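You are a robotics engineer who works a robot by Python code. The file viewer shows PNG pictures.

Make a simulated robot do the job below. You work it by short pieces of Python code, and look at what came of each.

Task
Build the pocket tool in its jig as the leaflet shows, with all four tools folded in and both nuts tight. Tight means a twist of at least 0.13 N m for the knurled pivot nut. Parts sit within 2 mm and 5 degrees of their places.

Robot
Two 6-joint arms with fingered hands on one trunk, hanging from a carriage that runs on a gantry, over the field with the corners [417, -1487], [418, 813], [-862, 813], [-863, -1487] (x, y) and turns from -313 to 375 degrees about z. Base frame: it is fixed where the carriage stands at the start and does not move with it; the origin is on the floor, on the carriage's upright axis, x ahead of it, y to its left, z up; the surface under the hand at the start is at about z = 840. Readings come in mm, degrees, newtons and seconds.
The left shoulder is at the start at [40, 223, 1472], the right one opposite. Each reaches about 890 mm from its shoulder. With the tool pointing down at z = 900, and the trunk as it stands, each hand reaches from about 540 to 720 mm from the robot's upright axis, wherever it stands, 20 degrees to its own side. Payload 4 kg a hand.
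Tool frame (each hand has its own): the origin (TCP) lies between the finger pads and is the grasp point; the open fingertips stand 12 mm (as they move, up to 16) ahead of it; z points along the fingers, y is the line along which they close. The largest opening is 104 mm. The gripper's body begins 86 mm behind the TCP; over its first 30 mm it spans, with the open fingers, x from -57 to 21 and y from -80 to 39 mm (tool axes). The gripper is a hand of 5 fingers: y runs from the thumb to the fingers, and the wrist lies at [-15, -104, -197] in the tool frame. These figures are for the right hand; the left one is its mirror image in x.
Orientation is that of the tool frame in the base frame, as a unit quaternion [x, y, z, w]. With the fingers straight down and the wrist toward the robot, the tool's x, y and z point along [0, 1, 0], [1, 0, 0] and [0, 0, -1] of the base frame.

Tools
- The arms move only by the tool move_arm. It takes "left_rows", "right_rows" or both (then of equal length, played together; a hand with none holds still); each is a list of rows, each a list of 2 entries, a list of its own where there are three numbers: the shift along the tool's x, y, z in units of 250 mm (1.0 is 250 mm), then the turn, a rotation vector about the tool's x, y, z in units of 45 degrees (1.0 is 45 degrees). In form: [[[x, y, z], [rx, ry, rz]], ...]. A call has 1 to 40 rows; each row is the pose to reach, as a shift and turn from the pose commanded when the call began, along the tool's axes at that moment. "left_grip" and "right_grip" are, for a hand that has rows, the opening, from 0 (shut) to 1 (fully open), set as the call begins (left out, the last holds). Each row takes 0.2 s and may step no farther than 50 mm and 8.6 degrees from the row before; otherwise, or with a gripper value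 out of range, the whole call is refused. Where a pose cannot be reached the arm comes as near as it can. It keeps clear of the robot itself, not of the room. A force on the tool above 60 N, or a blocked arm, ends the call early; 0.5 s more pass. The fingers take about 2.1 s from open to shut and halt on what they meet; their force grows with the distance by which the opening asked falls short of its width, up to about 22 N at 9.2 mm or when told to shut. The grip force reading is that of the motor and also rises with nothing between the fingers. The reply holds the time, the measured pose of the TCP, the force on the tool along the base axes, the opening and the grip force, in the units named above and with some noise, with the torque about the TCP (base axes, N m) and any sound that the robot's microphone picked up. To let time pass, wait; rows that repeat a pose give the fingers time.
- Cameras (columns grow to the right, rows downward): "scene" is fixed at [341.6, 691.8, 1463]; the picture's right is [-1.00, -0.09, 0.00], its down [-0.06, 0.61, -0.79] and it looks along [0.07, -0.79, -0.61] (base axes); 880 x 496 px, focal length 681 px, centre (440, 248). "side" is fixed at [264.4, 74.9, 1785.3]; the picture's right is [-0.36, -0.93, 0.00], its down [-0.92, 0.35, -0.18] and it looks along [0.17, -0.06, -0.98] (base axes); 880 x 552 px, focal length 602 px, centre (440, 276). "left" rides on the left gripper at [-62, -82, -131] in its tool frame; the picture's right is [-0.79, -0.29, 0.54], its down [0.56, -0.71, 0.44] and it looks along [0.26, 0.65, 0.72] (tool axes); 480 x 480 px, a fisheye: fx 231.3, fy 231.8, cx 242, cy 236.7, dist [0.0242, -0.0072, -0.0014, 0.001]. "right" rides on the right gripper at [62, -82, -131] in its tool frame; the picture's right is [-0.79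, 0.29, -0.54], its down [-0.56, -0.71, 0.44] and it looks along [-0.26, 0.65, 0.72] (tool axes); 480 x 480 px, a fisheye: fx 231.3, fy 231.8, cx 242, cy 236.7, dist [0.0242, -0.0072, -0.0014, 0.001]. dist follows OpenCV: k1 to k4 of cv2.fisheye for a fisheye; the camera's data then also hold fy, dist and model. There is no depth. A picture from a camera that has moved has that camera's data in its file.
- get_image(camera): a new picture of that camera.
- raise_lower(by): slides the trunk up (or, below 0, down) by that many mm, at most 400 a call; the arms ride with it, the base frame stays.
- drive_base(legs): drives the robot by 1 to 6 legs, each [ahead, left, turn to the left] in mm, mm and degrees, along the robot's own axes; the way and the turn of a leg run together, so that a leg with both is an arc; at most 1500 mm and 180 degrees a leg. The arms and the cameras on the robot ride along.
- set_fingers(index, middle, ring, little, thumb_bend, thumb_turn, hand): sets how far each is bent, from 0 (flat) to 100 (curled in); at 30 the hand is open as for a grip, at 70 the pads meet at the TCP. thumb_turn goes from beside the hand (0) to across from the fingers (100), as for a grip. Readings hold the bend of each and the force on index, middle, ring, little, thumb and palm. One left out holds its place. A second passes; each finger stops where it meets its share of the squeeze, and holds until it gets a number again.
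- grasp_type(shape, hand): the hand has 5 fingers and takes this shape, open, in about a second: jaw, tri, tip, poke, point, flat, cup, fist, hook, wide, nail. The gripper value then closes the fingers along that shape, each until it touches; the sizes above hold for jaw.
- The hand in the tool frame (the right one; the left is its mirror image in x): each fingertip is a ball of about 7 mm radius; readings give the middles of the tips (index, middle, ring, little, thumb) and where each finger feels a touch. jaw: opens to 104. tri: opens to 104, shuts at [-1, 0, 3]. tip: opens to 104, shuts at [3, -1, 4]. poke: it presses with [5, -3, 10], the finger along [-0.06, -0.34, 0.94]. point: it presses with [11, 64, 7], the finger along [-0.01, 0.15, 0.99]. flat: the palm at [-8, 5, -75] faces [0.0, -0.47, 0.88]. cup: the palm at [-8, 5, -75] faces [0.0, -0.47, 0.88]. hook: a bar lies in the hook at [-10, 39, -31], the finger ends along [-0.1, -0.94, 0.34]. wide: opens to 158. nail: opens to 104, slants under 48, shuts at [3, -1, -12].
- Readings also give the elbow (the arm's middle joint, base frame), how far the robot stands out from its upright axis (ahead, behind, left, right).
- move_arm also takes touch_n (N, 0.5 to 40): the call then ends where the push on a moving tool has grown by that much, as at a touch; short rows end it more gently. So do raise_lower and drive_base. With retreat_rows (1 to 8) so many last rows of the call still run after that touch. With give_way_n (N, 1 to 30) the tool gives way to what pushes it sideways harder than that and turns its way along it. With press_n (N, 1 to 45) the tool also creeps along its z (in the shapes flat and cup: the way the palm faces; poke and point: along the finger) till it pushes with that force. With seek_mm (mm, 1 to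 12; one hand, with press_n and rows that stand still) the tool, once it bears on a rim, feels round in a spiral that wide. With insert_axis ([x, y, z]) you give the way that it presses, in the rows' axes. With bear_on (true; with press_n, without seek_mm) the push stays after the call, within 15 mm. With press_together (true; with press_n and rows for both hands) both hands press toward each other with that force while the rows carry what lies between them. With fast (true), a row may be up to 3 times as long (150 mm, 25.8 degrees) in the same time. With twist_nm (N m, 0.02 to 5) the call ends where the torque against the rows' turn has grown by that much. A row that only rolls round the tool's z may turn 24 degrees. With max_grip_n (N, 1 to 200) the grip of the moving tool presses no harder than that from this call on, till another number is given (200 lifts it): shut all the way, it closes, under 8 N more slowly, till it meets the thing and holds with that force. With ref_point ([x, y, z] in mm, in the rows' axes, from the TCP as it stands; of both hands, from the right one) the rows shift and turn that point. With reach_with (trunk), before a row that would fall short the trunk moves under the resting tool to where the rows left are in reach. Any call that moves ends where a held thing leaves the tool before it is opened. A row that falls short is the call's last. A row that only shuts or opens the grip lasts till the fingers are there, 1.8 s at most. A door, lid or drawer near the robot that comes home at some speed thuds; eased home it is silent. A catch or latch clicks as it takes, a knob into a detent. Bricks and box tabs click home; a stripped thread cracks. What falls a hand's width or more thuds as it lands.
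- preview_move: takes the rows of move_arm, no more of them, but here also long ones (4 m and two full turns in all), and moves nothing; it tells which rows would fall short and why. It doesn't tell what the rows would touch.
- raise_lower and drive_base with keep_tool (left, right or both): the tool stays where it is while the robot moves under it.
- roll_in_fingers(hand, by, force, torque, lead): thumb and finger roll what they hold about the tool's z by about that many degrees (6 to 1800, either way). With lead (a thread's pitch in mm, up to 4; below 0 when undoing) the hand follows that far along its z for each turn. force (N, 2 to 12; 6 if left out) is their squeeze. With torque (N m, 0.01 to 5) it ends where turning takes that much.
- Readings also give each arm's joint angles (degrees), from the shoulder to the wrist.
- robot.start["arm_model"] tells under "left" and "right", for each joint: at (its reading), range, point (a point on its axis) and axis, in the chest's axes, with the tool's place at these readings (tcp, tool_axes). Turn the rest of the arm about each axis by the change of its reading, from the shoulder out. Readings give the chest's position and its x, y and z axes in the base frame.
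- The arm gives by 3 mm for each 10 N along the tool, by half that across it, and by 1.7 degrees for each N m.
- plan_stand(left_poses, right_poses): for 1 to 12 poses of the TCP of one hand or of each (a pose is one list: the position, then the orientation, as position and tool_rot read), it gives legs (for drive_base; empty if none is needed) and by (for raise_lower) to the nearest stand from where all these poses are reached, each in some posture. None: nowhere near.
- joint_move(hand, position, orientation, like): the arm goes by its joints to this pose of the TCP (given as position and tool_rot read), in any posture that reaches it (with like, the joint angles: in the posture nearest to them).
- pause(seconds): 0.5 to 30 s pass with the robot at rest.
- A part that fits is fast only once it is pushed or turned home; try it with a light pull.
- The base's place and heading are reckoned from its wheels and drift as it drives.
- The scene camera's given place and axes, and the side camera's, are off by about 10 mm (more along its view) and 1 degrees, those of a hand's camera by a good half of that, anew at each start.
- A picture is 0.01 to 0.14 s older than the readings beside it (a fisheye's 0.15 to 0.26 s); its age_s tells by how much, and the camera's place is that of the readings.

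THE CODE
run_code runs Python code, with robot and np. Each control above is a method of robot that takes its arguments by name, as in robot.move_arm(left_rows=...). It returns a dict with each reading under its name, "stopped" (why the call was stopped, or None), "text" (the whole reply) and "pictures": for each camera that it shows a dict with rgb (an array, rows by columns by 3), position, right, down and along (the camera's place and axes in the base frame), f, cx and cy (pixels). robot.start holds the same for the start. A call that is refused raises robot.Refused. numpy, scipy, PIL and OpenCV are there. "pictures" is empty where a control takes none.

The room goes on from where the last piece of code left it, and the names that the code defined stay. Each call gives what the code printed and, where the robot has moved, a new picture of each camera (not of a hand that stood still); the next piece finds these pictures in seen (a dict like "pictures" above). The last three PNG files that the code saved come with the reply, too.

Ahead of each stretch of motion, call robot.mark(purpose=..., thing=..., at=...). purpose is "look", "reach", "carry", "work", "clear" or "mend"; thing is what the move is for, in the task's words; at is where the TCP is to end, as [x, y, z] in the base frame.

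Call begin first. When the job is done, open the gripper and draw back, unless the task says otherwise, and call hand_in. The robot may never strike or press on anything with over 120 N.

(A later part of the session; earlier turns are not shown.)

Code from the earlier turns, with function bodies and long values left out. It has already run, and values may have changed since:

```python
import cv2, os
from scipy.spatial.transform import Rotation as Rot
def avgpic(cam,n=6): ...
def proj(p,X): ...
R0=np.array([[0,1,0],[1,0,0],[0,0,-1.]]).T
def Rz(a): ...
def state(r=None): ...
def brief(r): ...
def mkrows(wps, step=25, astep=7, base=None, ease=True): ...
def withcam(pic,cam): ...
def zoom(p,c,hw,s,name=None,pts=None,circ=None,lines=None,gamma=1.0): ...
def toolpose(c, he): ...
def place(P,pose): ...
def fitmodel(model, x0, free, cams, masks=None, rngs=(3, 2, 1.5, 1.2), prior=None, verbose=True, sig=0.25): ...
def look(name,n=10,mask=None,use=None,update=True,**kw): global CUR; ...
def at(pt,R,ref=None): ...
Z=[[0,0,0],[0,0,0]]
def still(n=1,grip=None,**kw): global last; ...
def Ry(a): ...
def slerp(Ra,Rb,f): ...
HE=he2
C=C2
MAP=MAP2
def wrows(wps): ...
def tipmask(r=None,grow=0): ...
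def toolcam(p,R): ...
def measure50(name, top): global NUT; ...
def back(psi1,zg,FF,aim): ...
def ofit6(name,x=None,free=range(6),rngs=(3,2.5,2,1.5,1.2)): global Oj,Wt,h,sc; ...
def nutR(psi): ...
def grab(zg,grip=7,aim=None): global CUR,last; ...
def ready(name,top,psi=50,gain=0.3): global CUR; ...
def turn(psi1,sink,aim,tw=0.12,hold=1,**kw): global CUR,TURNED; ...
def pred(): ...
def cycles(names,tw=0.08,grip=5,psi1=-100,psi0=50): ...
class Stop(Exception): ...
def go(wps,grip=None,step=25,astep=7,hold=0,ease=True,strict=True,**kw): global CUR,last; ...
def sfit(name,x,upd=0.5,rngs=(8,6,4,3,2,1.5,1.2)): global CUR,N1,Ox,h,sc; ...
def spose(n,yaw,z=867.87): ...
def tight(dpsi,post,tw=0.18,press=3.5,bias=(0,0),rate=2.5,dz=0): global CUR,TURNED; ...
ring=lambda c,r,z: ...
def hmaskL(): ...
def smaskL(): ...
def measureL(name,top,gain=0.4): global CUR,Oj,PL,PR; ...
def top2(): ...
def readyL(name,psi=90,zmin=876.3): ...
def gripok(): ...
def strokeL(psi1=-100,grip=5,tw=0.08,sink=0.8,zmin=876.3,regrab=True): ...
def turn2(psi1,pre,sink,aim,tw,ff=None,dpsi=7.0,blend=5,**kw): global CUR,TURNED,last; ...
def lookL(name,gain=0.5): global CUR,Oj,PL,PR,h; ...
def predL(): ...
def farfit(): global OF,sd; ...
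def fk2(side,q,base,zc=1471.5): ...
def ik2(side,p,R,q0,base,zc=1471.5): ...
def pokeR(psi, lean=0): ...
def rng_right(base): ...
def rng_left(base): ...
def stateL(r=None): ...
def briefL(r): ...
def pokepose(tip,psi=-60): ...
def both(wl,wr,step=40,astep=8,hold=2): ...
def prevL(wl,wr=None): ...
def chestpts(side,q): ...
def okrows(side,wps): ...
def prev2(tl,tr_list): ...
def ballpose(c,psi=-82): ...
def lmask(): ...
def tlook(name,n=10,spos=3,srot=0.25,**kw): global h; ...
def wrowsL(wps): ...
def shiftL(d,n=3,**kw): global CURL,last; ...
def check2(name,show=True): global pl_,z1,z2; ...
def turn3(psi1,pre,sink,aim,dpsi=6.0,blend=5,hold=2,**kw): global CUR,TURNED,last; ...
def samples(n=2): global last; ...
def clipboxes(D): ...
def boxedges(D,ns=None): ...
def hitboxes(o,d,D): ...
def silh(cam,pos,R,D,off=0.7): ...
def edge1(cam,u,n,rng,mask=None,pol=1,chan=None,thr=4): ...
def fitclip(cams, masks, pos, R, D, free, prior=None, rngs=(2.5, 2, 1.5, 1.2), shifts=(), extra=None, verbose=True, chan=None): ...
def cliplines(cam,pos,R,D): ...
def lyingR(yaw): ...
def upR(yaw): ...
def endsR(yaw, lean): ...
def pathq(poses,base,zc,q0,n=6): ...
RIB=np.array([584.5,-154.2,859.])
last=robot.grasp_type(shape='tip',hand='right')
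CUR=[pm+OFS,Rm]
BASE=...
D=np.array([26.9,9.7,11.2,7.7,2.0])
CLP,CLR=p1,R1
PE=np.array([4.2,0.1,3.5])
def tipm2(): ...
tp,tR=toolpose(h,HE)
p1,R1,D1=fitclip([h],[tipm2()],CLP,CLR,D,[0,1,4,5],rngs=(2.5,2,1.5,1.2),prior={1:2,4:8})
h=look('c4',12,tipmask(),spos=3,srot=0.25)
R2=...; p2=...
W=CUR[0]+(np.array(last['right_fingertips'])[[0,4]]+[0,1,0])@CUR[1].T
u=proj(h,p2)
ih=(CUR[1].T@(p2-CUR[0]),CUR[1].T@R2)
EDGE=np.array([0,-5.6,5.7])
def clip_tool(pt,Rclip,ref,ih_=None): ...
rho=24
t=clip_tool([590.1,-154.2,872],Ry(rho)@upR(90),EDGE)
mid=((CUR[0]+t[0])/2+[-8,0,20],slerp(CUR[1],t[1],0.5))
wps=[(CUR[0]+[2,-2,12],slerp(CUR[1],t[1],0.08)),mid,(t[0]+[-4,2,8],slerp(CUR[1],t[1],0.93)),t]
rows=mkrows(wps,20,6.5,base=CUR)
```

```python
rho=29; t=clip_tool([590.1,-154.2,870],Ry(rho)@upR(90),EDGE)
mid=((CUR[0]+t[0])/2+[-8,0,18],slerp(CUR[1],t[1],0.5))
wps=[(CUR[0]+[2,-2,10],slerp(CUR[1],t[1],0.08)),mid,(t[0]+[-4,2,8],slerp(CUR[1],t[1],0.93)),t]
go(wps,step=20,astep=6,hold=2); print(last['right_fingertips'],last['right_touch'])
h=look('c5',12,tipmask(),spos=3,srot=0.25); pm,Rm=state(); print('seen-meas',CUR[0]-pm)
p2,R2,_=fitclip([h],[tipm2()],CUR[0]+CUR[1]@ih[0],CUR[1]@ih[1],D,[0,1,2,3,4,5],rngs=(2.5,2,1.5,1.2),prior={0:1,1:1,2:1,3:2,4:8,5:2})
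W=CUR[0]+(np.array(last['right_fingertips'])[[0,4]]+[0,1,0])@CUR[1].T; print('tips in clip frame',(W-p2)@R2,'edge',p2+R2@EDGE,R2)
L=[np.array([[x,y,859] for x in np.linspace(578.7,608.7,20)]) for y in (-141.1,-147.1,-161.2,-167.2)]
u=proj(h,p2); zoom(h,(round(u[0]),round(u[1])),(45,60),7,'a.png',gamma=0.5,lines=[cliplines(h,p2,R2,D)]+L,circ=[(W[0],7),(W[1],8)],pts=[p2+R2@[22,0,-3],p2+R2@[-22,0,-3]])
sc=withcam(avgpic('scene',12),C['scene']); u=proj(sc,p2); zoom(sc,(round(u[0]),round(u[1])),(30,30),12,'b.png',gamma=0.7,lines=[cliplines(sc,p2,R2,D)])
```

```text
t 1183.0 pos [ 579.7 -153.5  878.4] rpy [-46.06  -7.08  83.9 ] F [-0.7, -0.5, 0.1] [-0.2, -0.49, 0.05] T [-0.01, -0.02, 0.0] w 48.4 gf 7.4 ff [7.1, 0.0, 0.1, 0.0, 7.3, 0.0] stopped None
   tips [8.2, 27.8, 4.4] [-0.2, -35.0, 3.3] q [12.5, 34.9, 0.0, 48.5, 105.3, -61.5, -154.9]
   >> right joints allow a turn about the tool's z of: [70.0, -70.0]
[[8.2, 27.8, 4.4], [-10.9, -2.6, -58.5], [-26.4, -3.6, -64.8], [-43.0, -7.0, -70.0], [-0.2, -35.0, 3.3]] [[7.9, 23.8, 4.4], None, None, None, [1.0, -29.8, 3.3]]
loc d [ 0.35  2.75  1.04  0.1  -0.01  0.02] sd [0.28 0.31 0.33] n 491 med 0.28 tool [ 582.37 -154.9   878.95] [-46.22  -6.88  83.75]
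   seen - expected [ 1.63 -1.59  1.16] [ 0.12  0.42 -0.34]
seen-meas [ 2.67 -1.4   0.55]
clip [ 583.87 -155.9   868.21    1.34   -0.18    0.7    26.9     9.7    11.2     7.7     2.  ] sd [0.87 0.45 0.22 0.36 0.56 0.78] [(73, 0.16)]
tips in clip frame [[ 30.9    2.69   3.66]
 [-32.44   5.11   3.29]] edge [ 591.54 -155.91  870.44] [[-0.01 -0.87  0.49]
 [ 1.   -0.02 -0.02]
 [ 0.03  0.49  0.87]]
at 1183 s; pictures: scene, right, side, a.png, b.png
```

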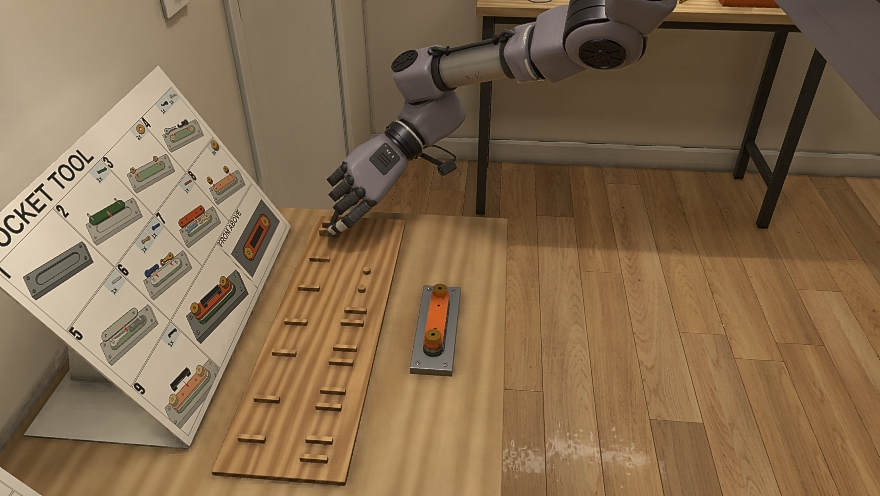

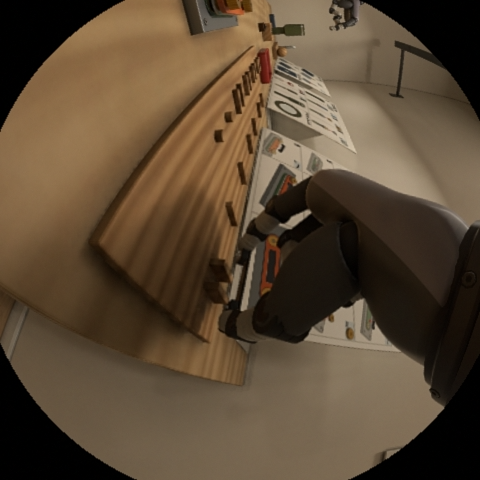

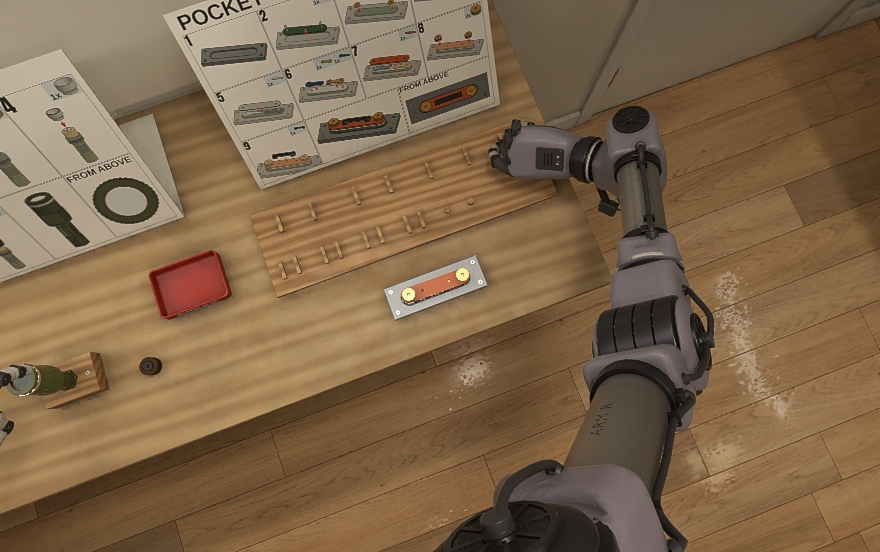

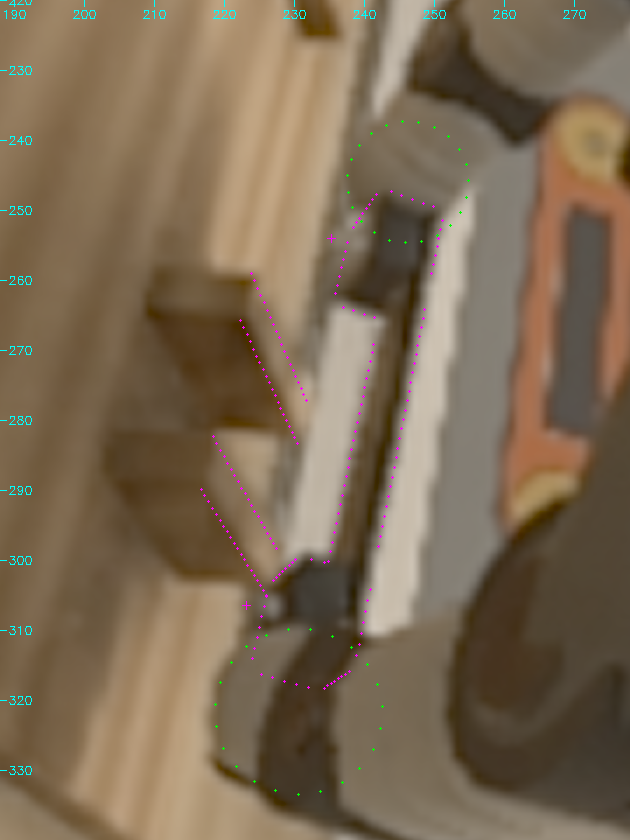

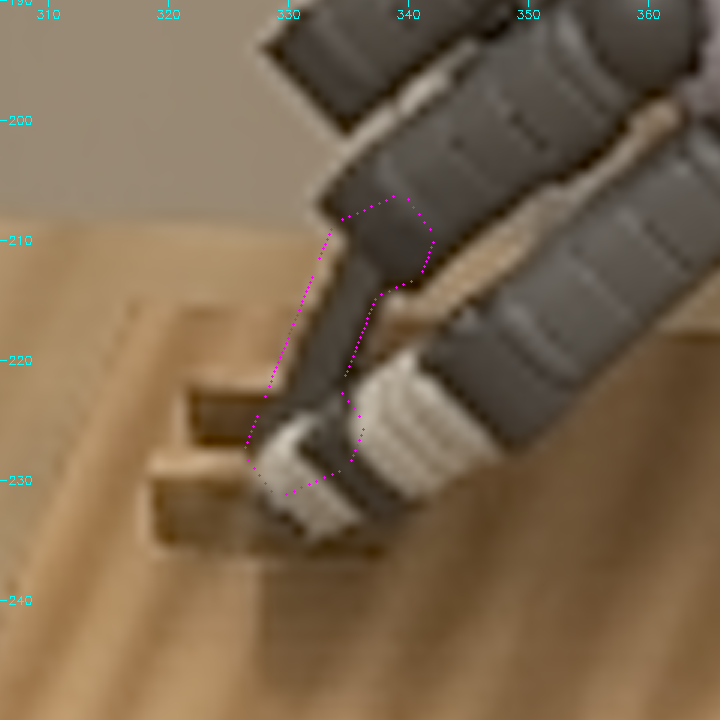

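```python
ih=(CUR[1].T@(p2-CUR[0]),CUR[1].T@R2)
e=p2+R2@EDGE; d=np.array([-0.9,1.4,858.9-e[2]+0.3]); print(d)
Rn=Rot.from_rotvec(np.radians([-0.8,0,-0.5])).as_matrix(); 
t=(e+d+Rn@(CUR[0]-e),Rn@CUR[1])
go([t],step=3.5,hold=2); print(last['right_fingertips'][0],last['right_fingertips'][4],last['right_touch'])
h=look('c6',10,tipmask(),spos=3,srot=0.25,update=False); tp,tR=toolpose(h,HE)
p3,R3,_=fitclip([h],[tipm2()],tp+tR@ih[0],tR@ih[1],D,[0,1,2,3,4,5],rngs=(2,1.5,1.2),prior={0:1,1:1,2:1,3:2,4:8,5:2}); print('edge',p3+R3@EDGE)
u=proj(h,p3); zoom(h,(round(u[0]),round(u[1])),(45,60),7,'a.png',gamma=0.5,lines=[cliplines(h,p3,R3,D)]+L)
sc=withcam(avgpic('scene',12),C['scene']); u=proj(sc,p3); zoom(sc,(round(u[0]),round(u[1])),(30,30),12,'b.png',gamma=0.7,lines=[cliplines(sc,p3,R3,D)])
```

```text
[ -0.9    1.4  -11.24]
t 1184.5 pos [ 579.2 -151.7  866.5] rpy [-46.46  -5.94  83.43] F [1.3, -0.1, -0.6] [-0.33, 0.25, 0.32] T [0.02, -0.02, -0.01] w 48.4 gf 6.6 ff [7.3, 0.1, 0.0, 0.0, 7.4, 0.0] stopped None
   tips [8.2, 27.8, 4.4] [-0.7, -34.6, 3.0] q [13.5, 33.7, 0.0, 45.9, 104.6, -60.7, -157.3]
   >> right joints allow a turn about the tool's z of: [70.0, -60.0]
[8.2, 27.8, 4.4] [-0.7, -34.6, 3.0] [[7.0, 24.8, 4.3], None, None, None, [-0.2, -29.1, 2.6]]
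loc d [-0.69  1.19  3.01 -0.5  -0.05 -0.5 ] sd [0.27 0.26 0.35] n 447 med 0.25 tool [ 581.78 -151.7   865.83] [-45.99  -6.48  83.74]
   seen - expected [ 0.3   1.6  -1.86] [0.43 0.27 0.52]
clip [ 583.53 -153.06  855.38    0.25   -6.07    0.4    26.9     9.7    11.2     7.7     2.  ] sd [0.86 0.56 0.23 0.53 0.98 1.3 ] [(47, 0.19)]
edge [ 590.93 -153.01  858.38]
at 1185 s; pictures: scene, right, side, a.png, b.png
```

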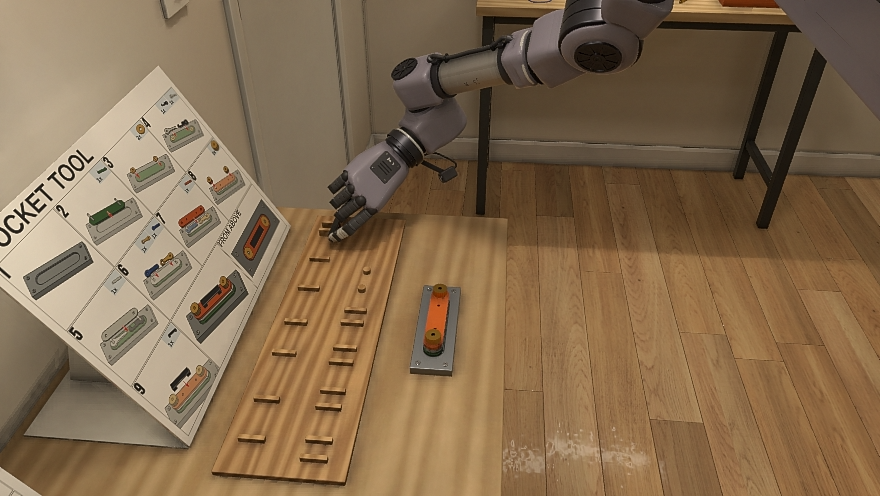

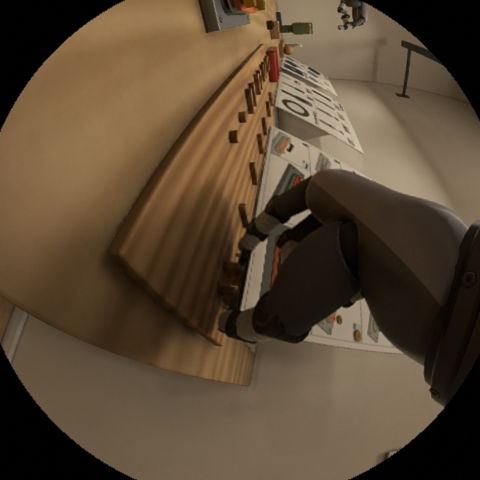

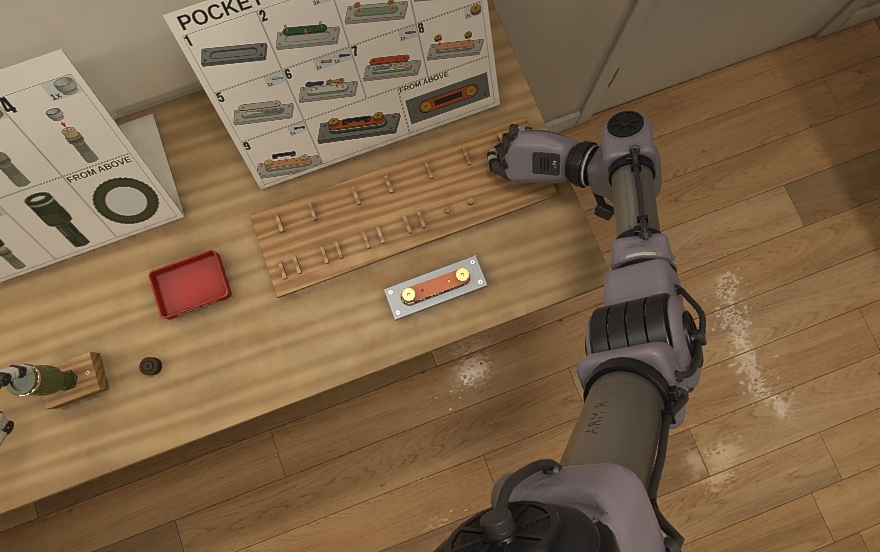

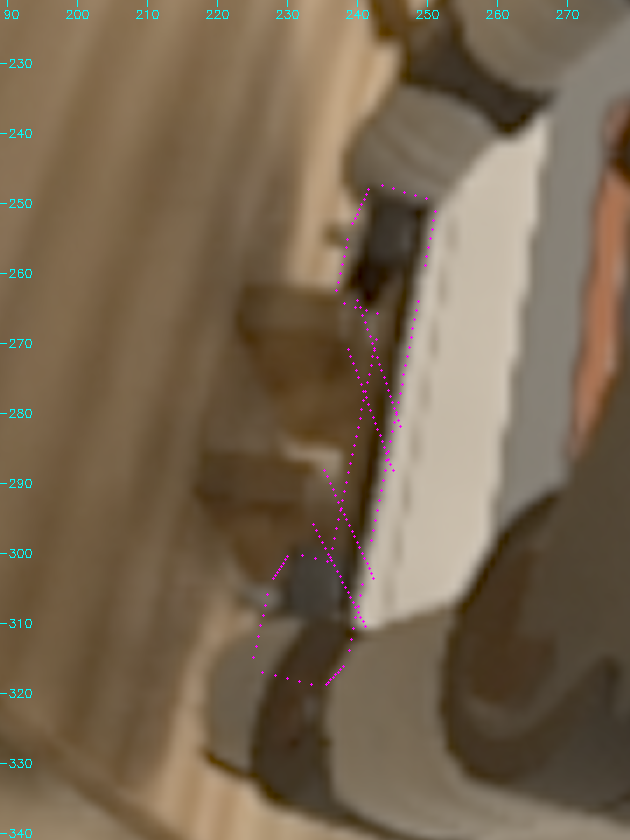

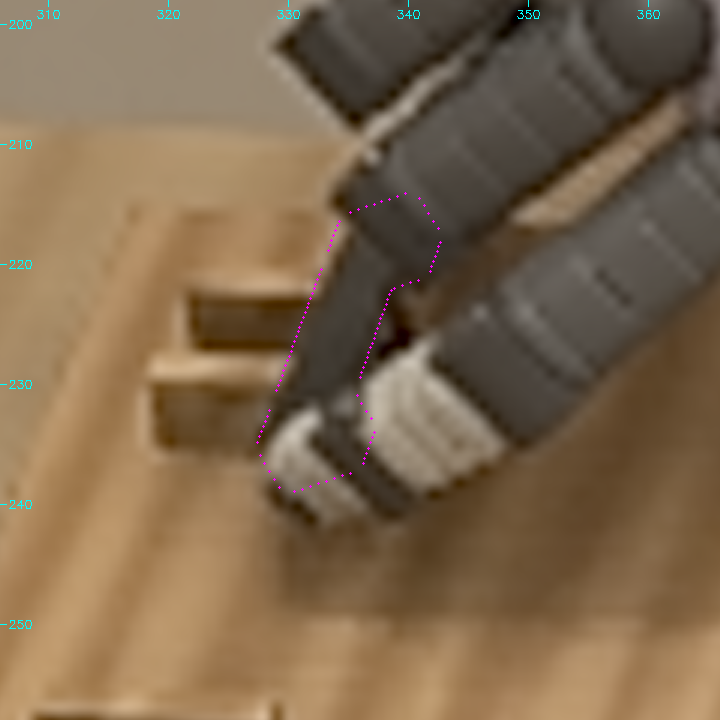

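```python
CUR[0]=CUR[0]+np.array([0.0,0.8,-0.8])
PF=np.array([3.2,0.5,3.3]); SKF=16.0
def footR(yaw=90): return Rz(yaw-90-SKF)@R0
g0=CUR[0]+CUR[1]@PE; tgt=at([584.5,-177,884],footR(),ref=PF)
wps=[at(g0+[-6,0,16],CUR[1],ref=PE),at(g0+[-10,-6,34],slerp(CUR[1],tgt[1],0.2),ref=PE),at([580,-172,896],slerp(CUR[1],tgt[1],0.8),ref=PE),tgt]
rows=[Z]*3+mkrows(wps,14,8.2,base=CUR); rows+=[rows[-1]]*2; print(len(rows))
r=robot.preview_move(right_rows=rows); print(r['text'].split('\n')[0])
if r['text'].startswith('every row'):
    robot.mark(purpose='reach',thing='black clip (let it settle upright on the ribs, regrip across its width)',at=tgt[0].tolist())
    last=robot.move_arm(right_rows=rows,right_grip=64/104); brief(last); assert not last['stopped']; CUR=list(tgt)
    h=look('c7',12,tipmask(),spos=3,srot=0.25,search=10); pm,Rm=state(); print('seen-meas',CUR[0]-pm)
    u=proj(h,[584.5,-154,857]); zoom(h,(round(u[0]),round(u[1])),(60,50),7,'a.png',gamma=0.6,lines=L+[cliplines(h,np.array([584.5,-153.5,853.3]),upR(90),D)])
```

```text
20
every row is in reach
t 1189.8 pos [ 581.  -177.3  887.6] rpy [  0.02  -0.16 -15.69] F [-0.4, -0.1, -0.4] [0.04, -0.07, 0.02] T [0.01, 0.0, -0.02] w 65.4 gf 0.1 ff [0.1, 0.0, 0.0, 0.0, 0.0, 0.0] stopped None
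   tips [8.5, 38.2, 4.0] [0.1, -40.4, 3.4] q [4.4, 23.2, 0.0, 74.2, 16.3, -43.2, 11.8]
   >> right joints allow a turn about the tool's z of: [110.0, -70.0]
loc d [ 0.46 -4.2  -2.48 -0.17  0.01  0.07] sd [0.75 0.93 0.62] n 137 med 0.17 tool [ 582.68 -176.06  892.06] [ -0.08  -0.31 -15.59]
   seen - expected [-0.46  3.88  4.76] [-0.16 -0.28  0.41]
seen-meas [1.68 1.24 4.46]
at 1190 s; pictures: scene, right, side, a.png
```

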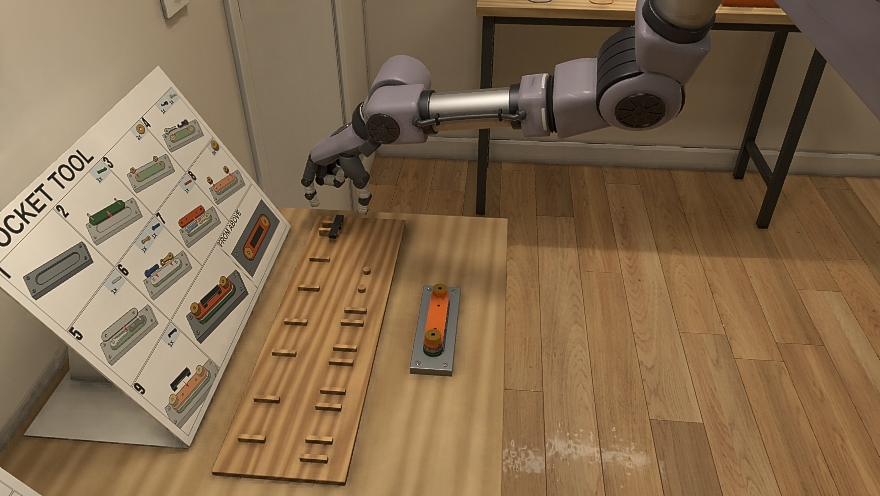

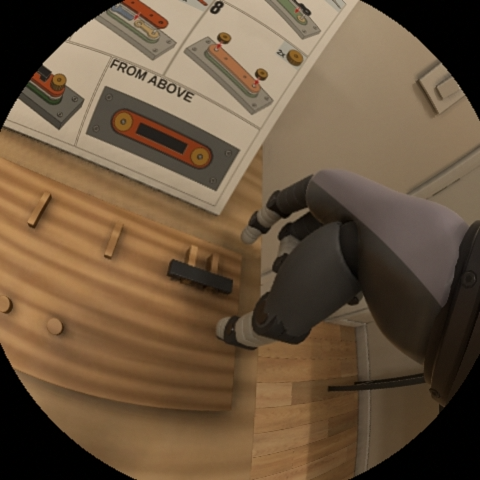

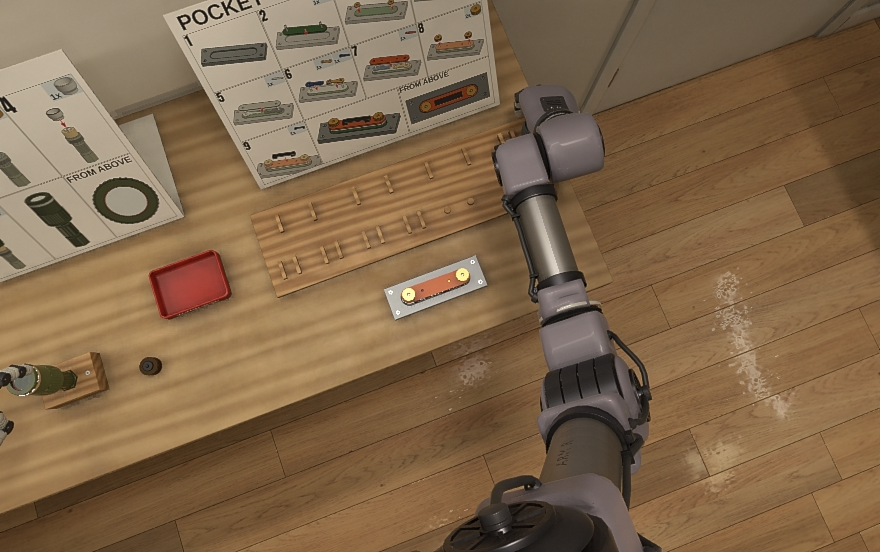

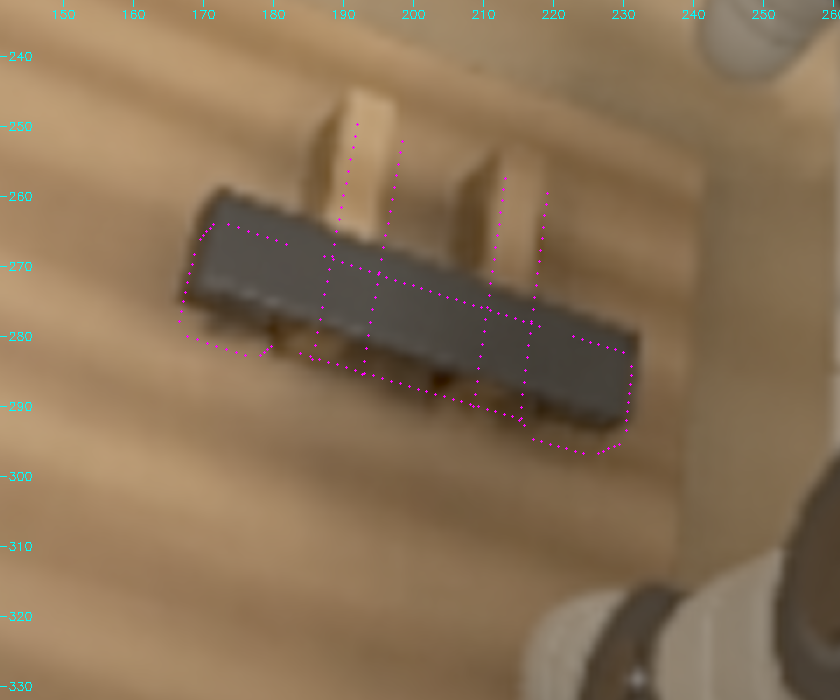

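```python
print({k:(v[0].__name__,v[1]) for k,v in MAP.items()})
def mrib(y):
    P=[];N=[]
    for s in (-1,1):
        for x in np.linspace(-13,13,14): P.append([x,s*3.0]); N.append([0,s])
        for v in (-1.5,0,1.5): P.append([s*15,v]); N.append([s,0])
    return np.array(P,float),np.array(N,float)
def mpeg(y):
    t=np.linspace(0,2*np.pi,20,endpoint=False); N=np.c_[np.cos(t),np.sin(t)]; return N*y[6],N
# measure the small landmarks in a well located picture
c1=C['c1']; RB={}
for k,(x,y_,z) in {'ribA':(593.7,-144.1,859.),'ribB':(593.7,-164.2,859.),'ribC':(593.0,-81,853.2)}.items():
    RB[k]=fitmodel(mrib,np.array([x,y_,z,0,0,0.]),[0,1],[c1,C['c2']],[tipmask()]*2,rngs=(2,1.5,1.2))
```

```text
{'jig': ('<lambda>', array([408.06,  41.87, 850.32,  90.06,  -0.08,  -0.08, 155.55,  51.28])), 'board': ('<lambda>', array([553.43,  42.33, 846.16,  90.11,   0.  ,   0.09, 479.65, 143.01]))}
fit [ 593.77 -143.58  859.      0.      0.      0.  ] sd [0.13 0.07] [(34, 0.38), (34, 0.25)]
fit [ 593.49 -163.59  859.      0.      0.      0.  ] sd [0.17 0.07] [(34, 0.27), (32, 0.26)]
fit [592.99 -79.79 853.2    0.     0.     0.  ] sd [0.31 0.13] [(18, 0.14)]
at 1190 s; pictures: none, as the robot has not moved
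```

```python
MAP['ribA']=(mrib,np.array([593.7,-143.8,859.,0,0,0])); MAP['ribB']=(mrib,np.array([593.6,-163.8,859.,0,0,0])); MAP['ribC']=(mrib,np.array([593.0,-80.2,853.2,0,0,0]))
def clipmask(cam,pos,R,grow=3):
    m=np.zeros(cam['rgb'].shape[:2],np.uint8); P=np.array([[u,w,hh] for u in (-27,27) for w in (-5.7,5.7) for hh in (0,7.7)])
    cv2.fillConvexPoly(m,cv2.convexHull(np.round(proj(cam,pos+P@R.T)).astype(np.int32)),1); return cv2.dilate(m,np.ones((2*grow+1,2*grow+1),np.uint8))>0
CUR=list(tgt); pc=np.array([584.5,-153.5,853.3])
h=look('c7',16,tipmask()|clipmask(toolcam(*tgt),pc,upR(90),5),spos=2,srot=0.15,search=False); print('seen-meas',CUR[0]-pm)
p4,R4,_=fitclip([h],[tipmask()],pc,upR(90),D,[0,1,5],rngs=(3,2.5,2,1.5,1.2))
LM=[place(m(y)[0],y) for k,(m,y) in MAP.items()]
u=proj(h,p4); zoom(h,(round(u[0]),round(u[1])),(60,50),7,'a.png',gamma=0.6,lines=LM+[cliplines(h,p4,R4,D)])
sc=withcam(avgpic('scene',16),C['scene']); W=CUR[0]+(np.array(last['right_fingertips'])[[0,4]]+[0,1,0])@CUR[1].T
u=proj(sc,p4+[0,0,12]); zoom(sc,(round(u[0]),round(u[1])),(42,30),10,'b.png',gamma=0.7,lines=[cliplines(sc,p4,R4,D)]+LM[2:4],circ=[(W[0],7),(W[1],8)])
```

```text
loc d [ 0.32  0.09  0.03 -0.07  0.03  0.07] sd [0.43 0.48 0.29] n 218 med 0.23 tool [ 580.17 -178.55  888.24] [ -0.09  -0.22 -15.63]
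   seen - expected [-2.97  1.39  0.94] [-0.15 -0.19  0.37]
seen-meas [-0.83 -1.25  0.64]
clip [ 583.76 -154.53  853.3     0.      0.     -1.11   26.9     9.7    11.2     7.7     2.  ] sd [0.06 0.1  0.19] [(79, 0.19)]
at 1190 s; pictures: a.png, b.png
```

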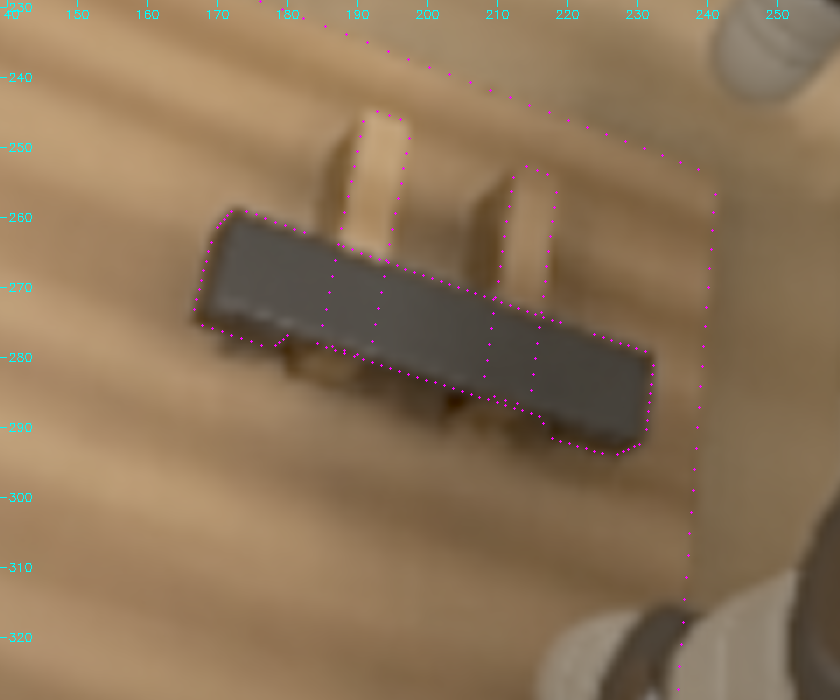

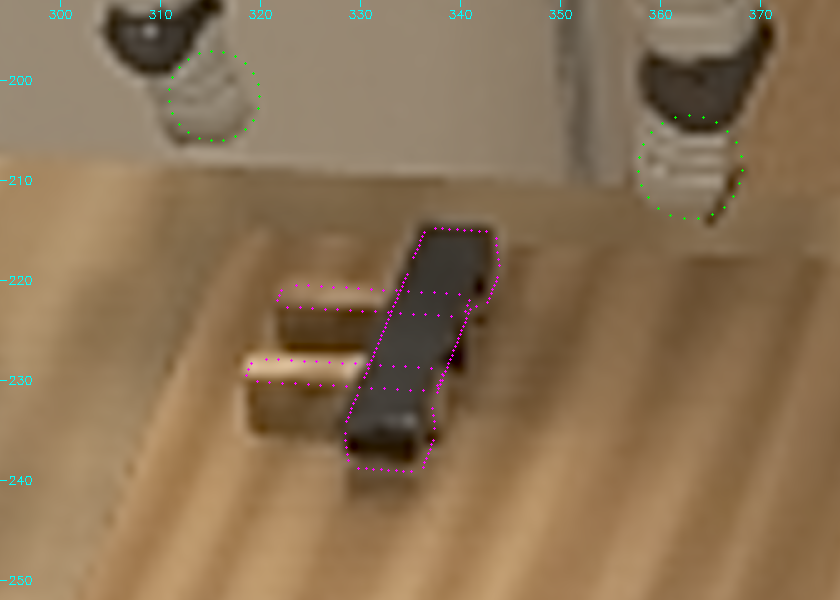

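```python
PF=np.array([3.3,0.4,3.1]); SKF=17.0
def footR(yaw=90,tilt=-4.5): return Rz(yaw-90)@Ry(tilt)@Rz(-SKF)@R0
CUR[0]=CUR[0]-0.2*np.array([-2.97,1.39,0.94])
yaw4=np.degrees(np.arctan2(R4[1,0],R4[0,0])); gp=p4+R4@[-23,0,6.0]; print(gp,yaw4)
t=at(gp+[0,0,1.5],footR(yaw4),ref=PF)
robot.mark(purpose='reach',thing='black clip (pinch its near foot across the width)',at=t[0].tolist())
go([at(gp+[0,0,12],footR(yaw4),ref=PF),t],grip=24/104,step=5,hold=2); print(last['right_fingertips'])
E=[CUR[0].copy(),CUR[1].copy()]
h=look('c8',16,tipmask()|clipmask(toolcam(*CUR),p4,R4,4),spos=2,srot=0.15,search=False); pm,Rm=state(); print('seen-meas',CUR[0]-pm)
p5,R5,_=fitclip([h],[tipm2()],p4,R4,D,[0,1,5],rngs=(2,1.5,1.2))
W=CUR[0]+(np.array(last['right_fingertips'])[[0,4]]+[0,1,0])@CUR[1].T; print('tips in clip frame',(W-p5)@R5,'pinch',(CUR[0]+CUR[1]@PF-p5)@R5)
u=proj(h,p5); zoom(h,(round(u[0]),round(u[1])),(60,50),7,'a.png',gamma=0.6,lines=LM+[cliplines(h,p5,R5,D)],circ=[(W[0],7),(W[1],8)])
sc=withcam(avgpic('scene',16),C['scene'])
u=proj(sc,p4+[0,0,12]); zoom(sc,(round(u[0]),round(u[1])),(36,26),12,'b.png',gamma=0.7,lines=[cliplines(sc,p5,R5,D)],circ=[(W[0],7),(W[1],8)])
```

```text
[ 583.32 -177.52  859.3 ] 88.8925167899809
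t 1191.6 pos [ 580.5 -180.2  863.1] rpy [  1.31  -4.06 -18.21] F [-0.1, -0.4, -0.6] [0.19, -0.15, 0.18] T [0.0, -0.01, 0.0] w 22.4 gf 0.0 ff [0.0, 0.0, 0.0, 0.0, 0.0, 0.0] stopped None
   tips [7.7, 17.8, 4.6] [-0.1, -20.1, 2.8] q [4.2, 21.5, 0.0, 68.5, 13.8, -33.6, 14.7]
   >> right joints allow a turn about the tool's z of: [110.0, -70.0]
[[7.7, 17.8, 4.6], [-9.7, -4.2, -47.2], [-26.8, -7.0, -55.1], [-41.8, -10.3, -62.5], [-0.1, -20.1, 2.8]]
loc d [-0.14  0.97  1.66 -0.06 -0.02  0.01] sd [0.38 0.43 0.23] n 197 med 0.21 tool [ 580.9  -180.18  863.48] [  1.37  -3.97 -18.15]
   seen - expected [-0.78  0.35 -0.31] [0.15 0.3  0.02]
seen-meas [0.4  0.02 0.38]
clip [ 583.69 -154.4   853.3     0.      0.     -0.03   26.9     9.7    11.2     7.7     2.  ] sd [0.07 0.08 0.25] [(65, 0.16)]
tips in clip frame [[-23.93 -18.23   7.08]
 [-20.34  20.32   6.06]] pinch [-22.78   0.71   7.19]
at 1192 s; pictures: scene, right, side, a.png, b.png
```

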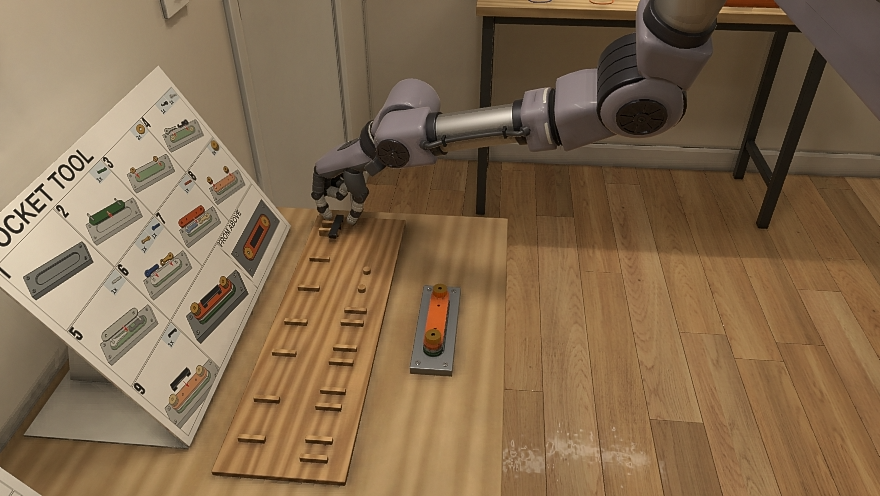

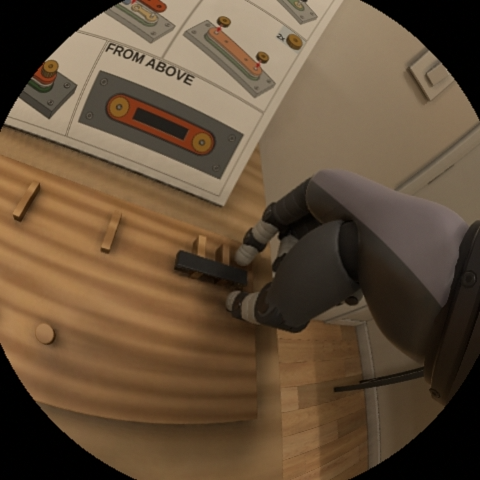

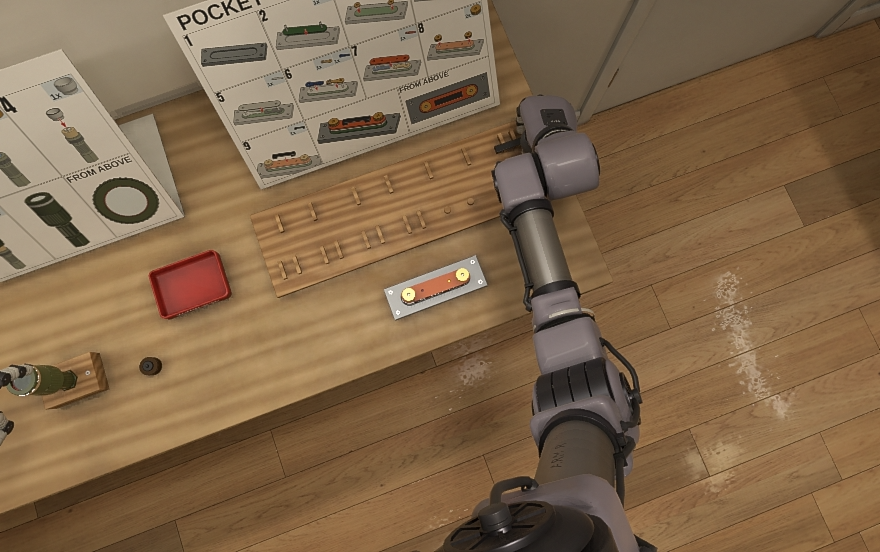

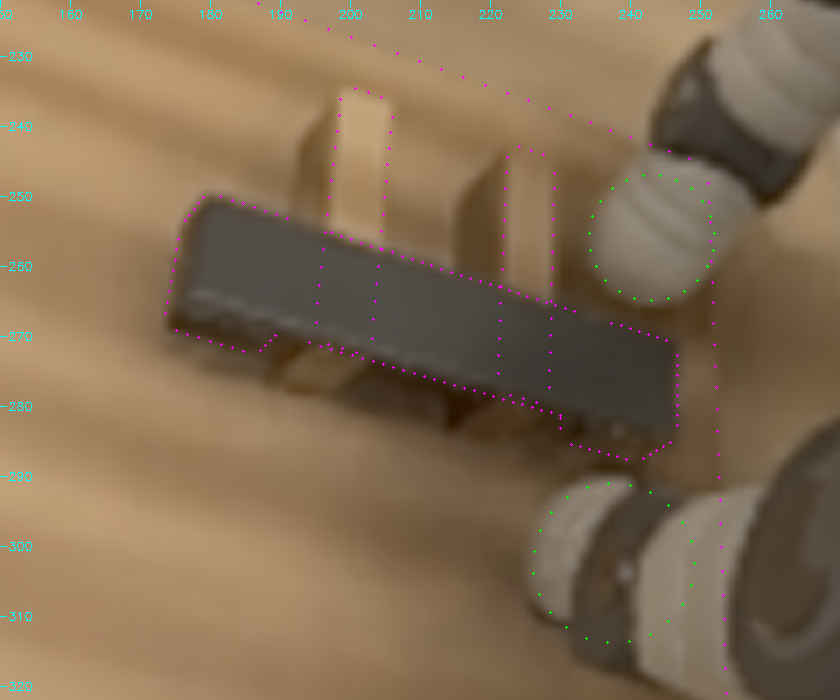

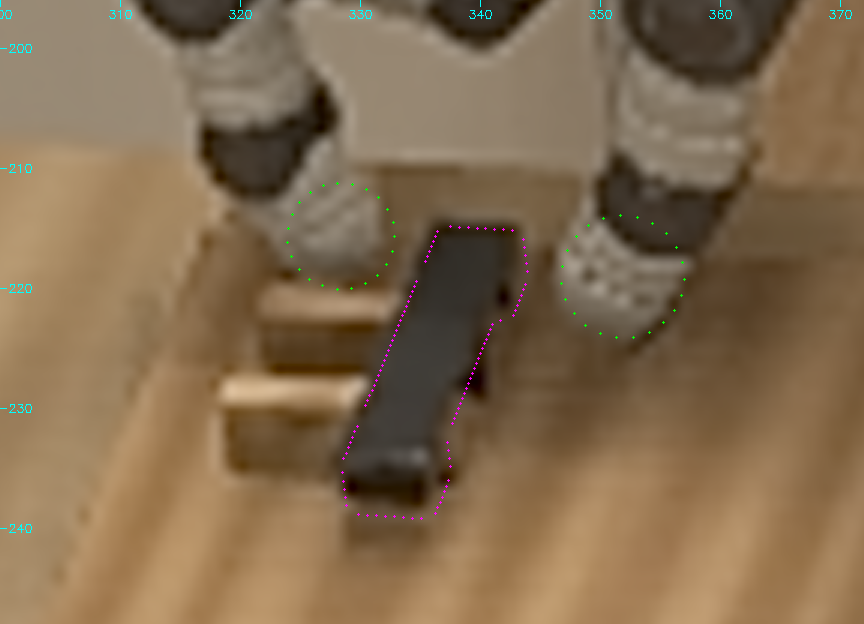

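```python
CUR[0]=CUR[0]-0.35*np.array([-0.78,0.35,-0.31])
gp=p5+R5@[-22.6,0,5.7]; t=at(gp,footR(yaw4),ref=PF); print(t[0]-CUR[0])
last=robot.move_arm(right_rows=wrows([t]*7),right_grip=0.0,max_grip_n=7); brief(last); CUR=list(t); print(last['right_fingertips'],last['right_touch'])
if last['right_finger forces'][0]<2: still(2)
def clipcheck(name,p0,R0_,free=(0,1,2,3,4,5),prior=None,gain=0.5,scn=True,hw=(60,50)):
    global h,sc,CUR,W,SEEN
    E=[CUR[0].copy(),CUR[1].copy()]
    h=look(name,16,tipmask()|clipmask(toolcam(*CUR),p0,R0_,4),spos=2,srot=0.15,search=False); SEEN=[CUR[0].copy(),CUR[1].copy()]
    p,R,_=fitclip([h],[tipm2()],p0,R0_,D,free,rngs=(3,2.5,2,1.5,1.2),prior=prior or {0:2,1:2,2:1,3:5,4:6,5:5})
    W=CUR[0]+(np.array(last['right_fingertips'])[[0,4]]+[0,1,0])@CUR[1].T; print('tips in clip frame',np.round((W-p)@R,1).tolist(),'pins',np.round(p+np.array([[-22,0,-3],[22,0,-3]])@R.T,2).tolist(),'h axis',R[:,2])
    u=proj(h,p); zoom(h,(round(u[0]),round(u[1])),hw,7,'a.png',gamma=0.6,lines=[cliplines(h,p,R,D)],circ=[(W[0],7),(W[1],8)])
    if scn:
        sc=withcam(avgpic('scene',16),C['scene']); u=proj(sc,p+[0,0,8]); zoom(sc,(round(u[0]),round(u[1])),(36,30),12,'b.png',gamma=0.7,lines=[cliplines(sc,p,R,D)])
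    CUR=[E[0]+gain*(CUR[0]-E[0]),slerp(E[1],CUR[1],gain)]
    return p,R
p6,R6=clipcheck('c9',p5,R5)
```

```text
[ 0.42  0.29 -1.6 ]
t 1193.5 pos [ 583.1 -178.9  861.6] rpy [  1.48  -4.61 -18.22] F [0.3, -0.4, -0.6] [0.08, 0.11, 0.08] T [0.0, 0.02, -0.01] w 6.7 gf 7.2 ff [7.0, 0.1, 0.1, 0.0, 7.0, 0.0] stopped None
   tips [6.5, 8.0, 4.8] [-1.0, -13.7, 3.7] q [4.2, 21.3, 0.0, 68.2, 13.7, -32.8, 14.7]
   >> right joints allow a turn about the tool's z of: [110.0, -70.0]
[[6.5, 8.0, 4.8], [-10.2, -4.0, -56.3], [-27.6, -6.1, -64.5], [-41.7, -9.7, -68.3], [-1.0, -13.7, 3.7]] [[3.5, 4.6, 5.0], None, None, None, [0.8, -6.6, 3.1]]
loc d [ 0.71  0.65  0.97 -0.06  0.01  0.05] sd [0.38 0.43 0.22] n 192 med 0.21 tool [ 581.12 -179.21  861.57] [  1.55  -4.53 -18.18]
   seen - expected [-0.48  0.8  -0.41] [ 0.15 -0.29 -0.01]
clip [ 581.81 -155.6   853.43   -2.24   -3.02   -3.69   26.9     9.7    11.2     7.7     2.  ] sd [0.59 0.4  0.85 1.6  3.16 0.9 ] [(22, 0.21)]
tips in clip frame [[-19.4, -12.1, 2.9], [-21.7, 10.8, 3.2]] pins [[580.09, -177.63, 851.24], [583.84, -133.82, 849.64]] h axis [-0.05  0.04  1.  ]
at 1193 s; pictures: scene, right, side, a.png, b.png
```

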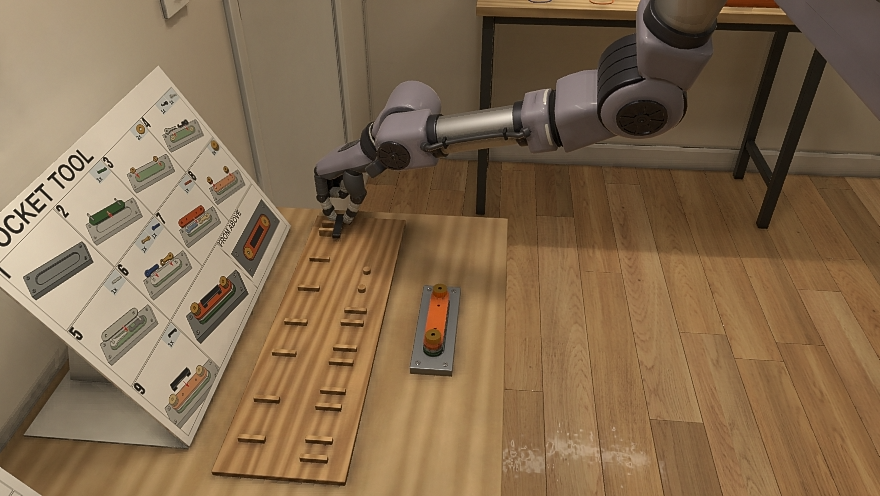

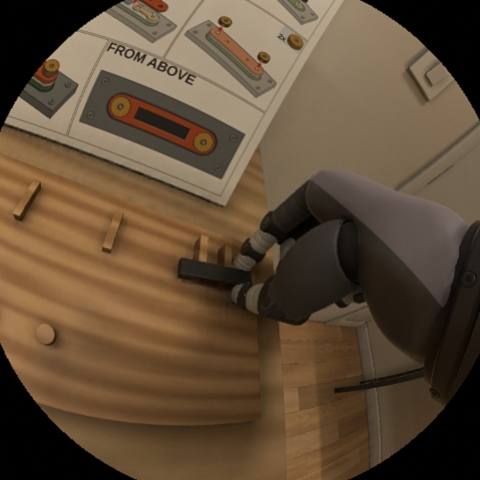

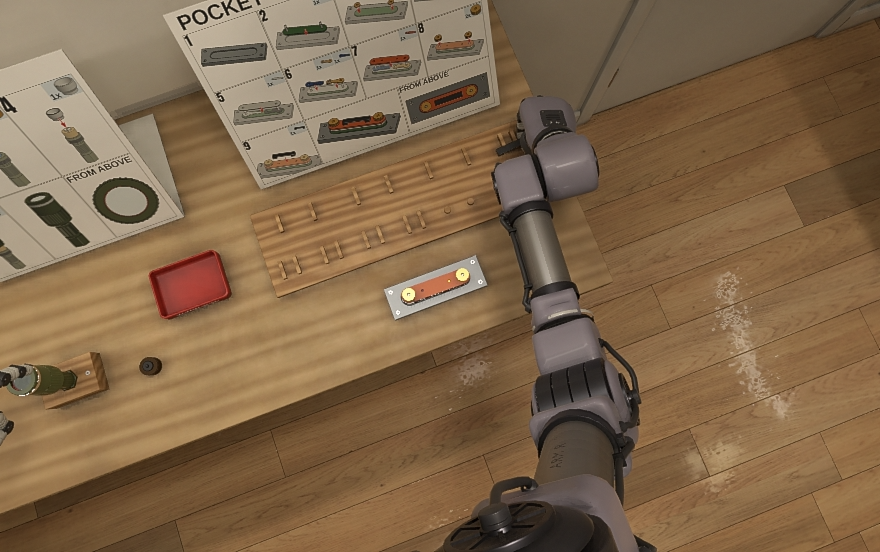

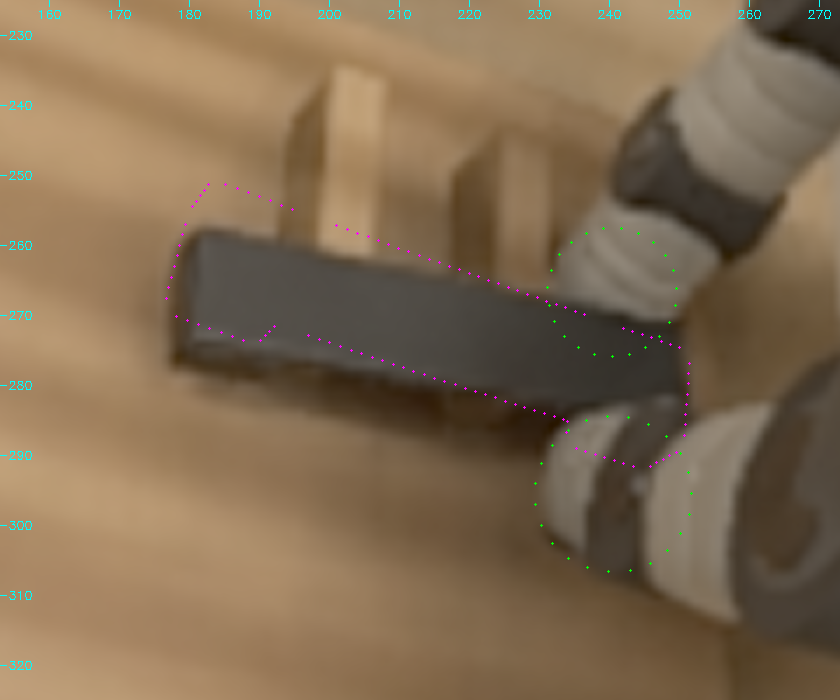

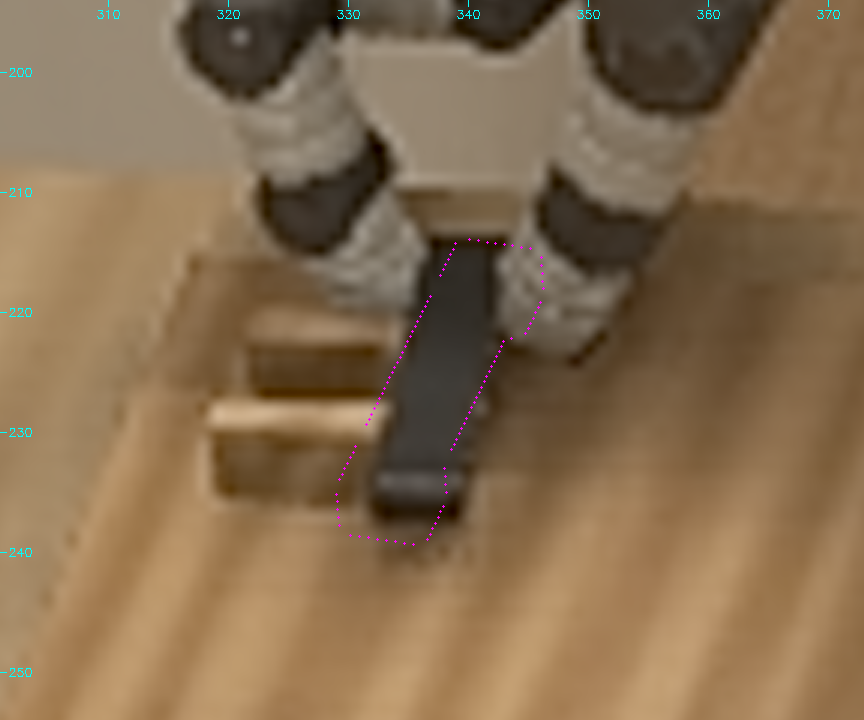

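```python
def scmask():
    m=np.zeros((496,880),np.uint8); T=lambda t:tuple(np.round(proj(sc,SEEN[0]+SEEN[1]@np.array(t))).astype(int).tolist())
    Tp=np.array(last['right_fingertips'])+[0,1,0]
    cv2.line(m,T(Tp[0]),T(Tp[0]+[3,12,-20]),1,11); cv2.line(m,T(Tp[4]),T(Tp[4]+[0,-12,-20]),1,13); return m>0
p6,R6,_=fitclip([h,sc],[tipm2(),scmask()],np.array([581.3,-155.3,853.6]),upR(94),D,[0,1,2,3,4,5],rngs=(3,2.5,2,1.5,1.2),prior={0:3,1:3,2:1,3:3,4:6,5:5},shifts=(1,))
print(np.round((W-p6)@R6,1),R6)
u=proj(h,p6); zoom(h,(round(u[0]),round(u[1])),(55,35),8,'a.png',gamma=0.5,lines=[cliplines(h,p6,R6,D)],circ=[(W[0],7),(W[1],8)])
u=proj(sc,p6+[0,0,8]); zoom(sc,(round(u[0]),round(u[1])),(30,25),14,'b.png',gamma=0.7,lines=[cliplines(sc,p6,R6,D)]);
```

```text
clip [ 579.71 -155.06  854.76   -0.44    2.24    0.97   26.9     9.7    11.2     7.7     2.     -0.82   -0.52] sd [0.33 0.22 0.46 0.52 2.26 0.42 0.17 0.21] [(53, 0.16), (48, 0.18)]
[[-21.8 -10.4   3.2]
 [-20.2  12.5   1.5]] [[-0.09 -1.    0.04]
 [ 1.   -0.09  0.01]
 [-0.    0.04  1.  ]]
at 1193 s; pictures: a.png, b.png
```

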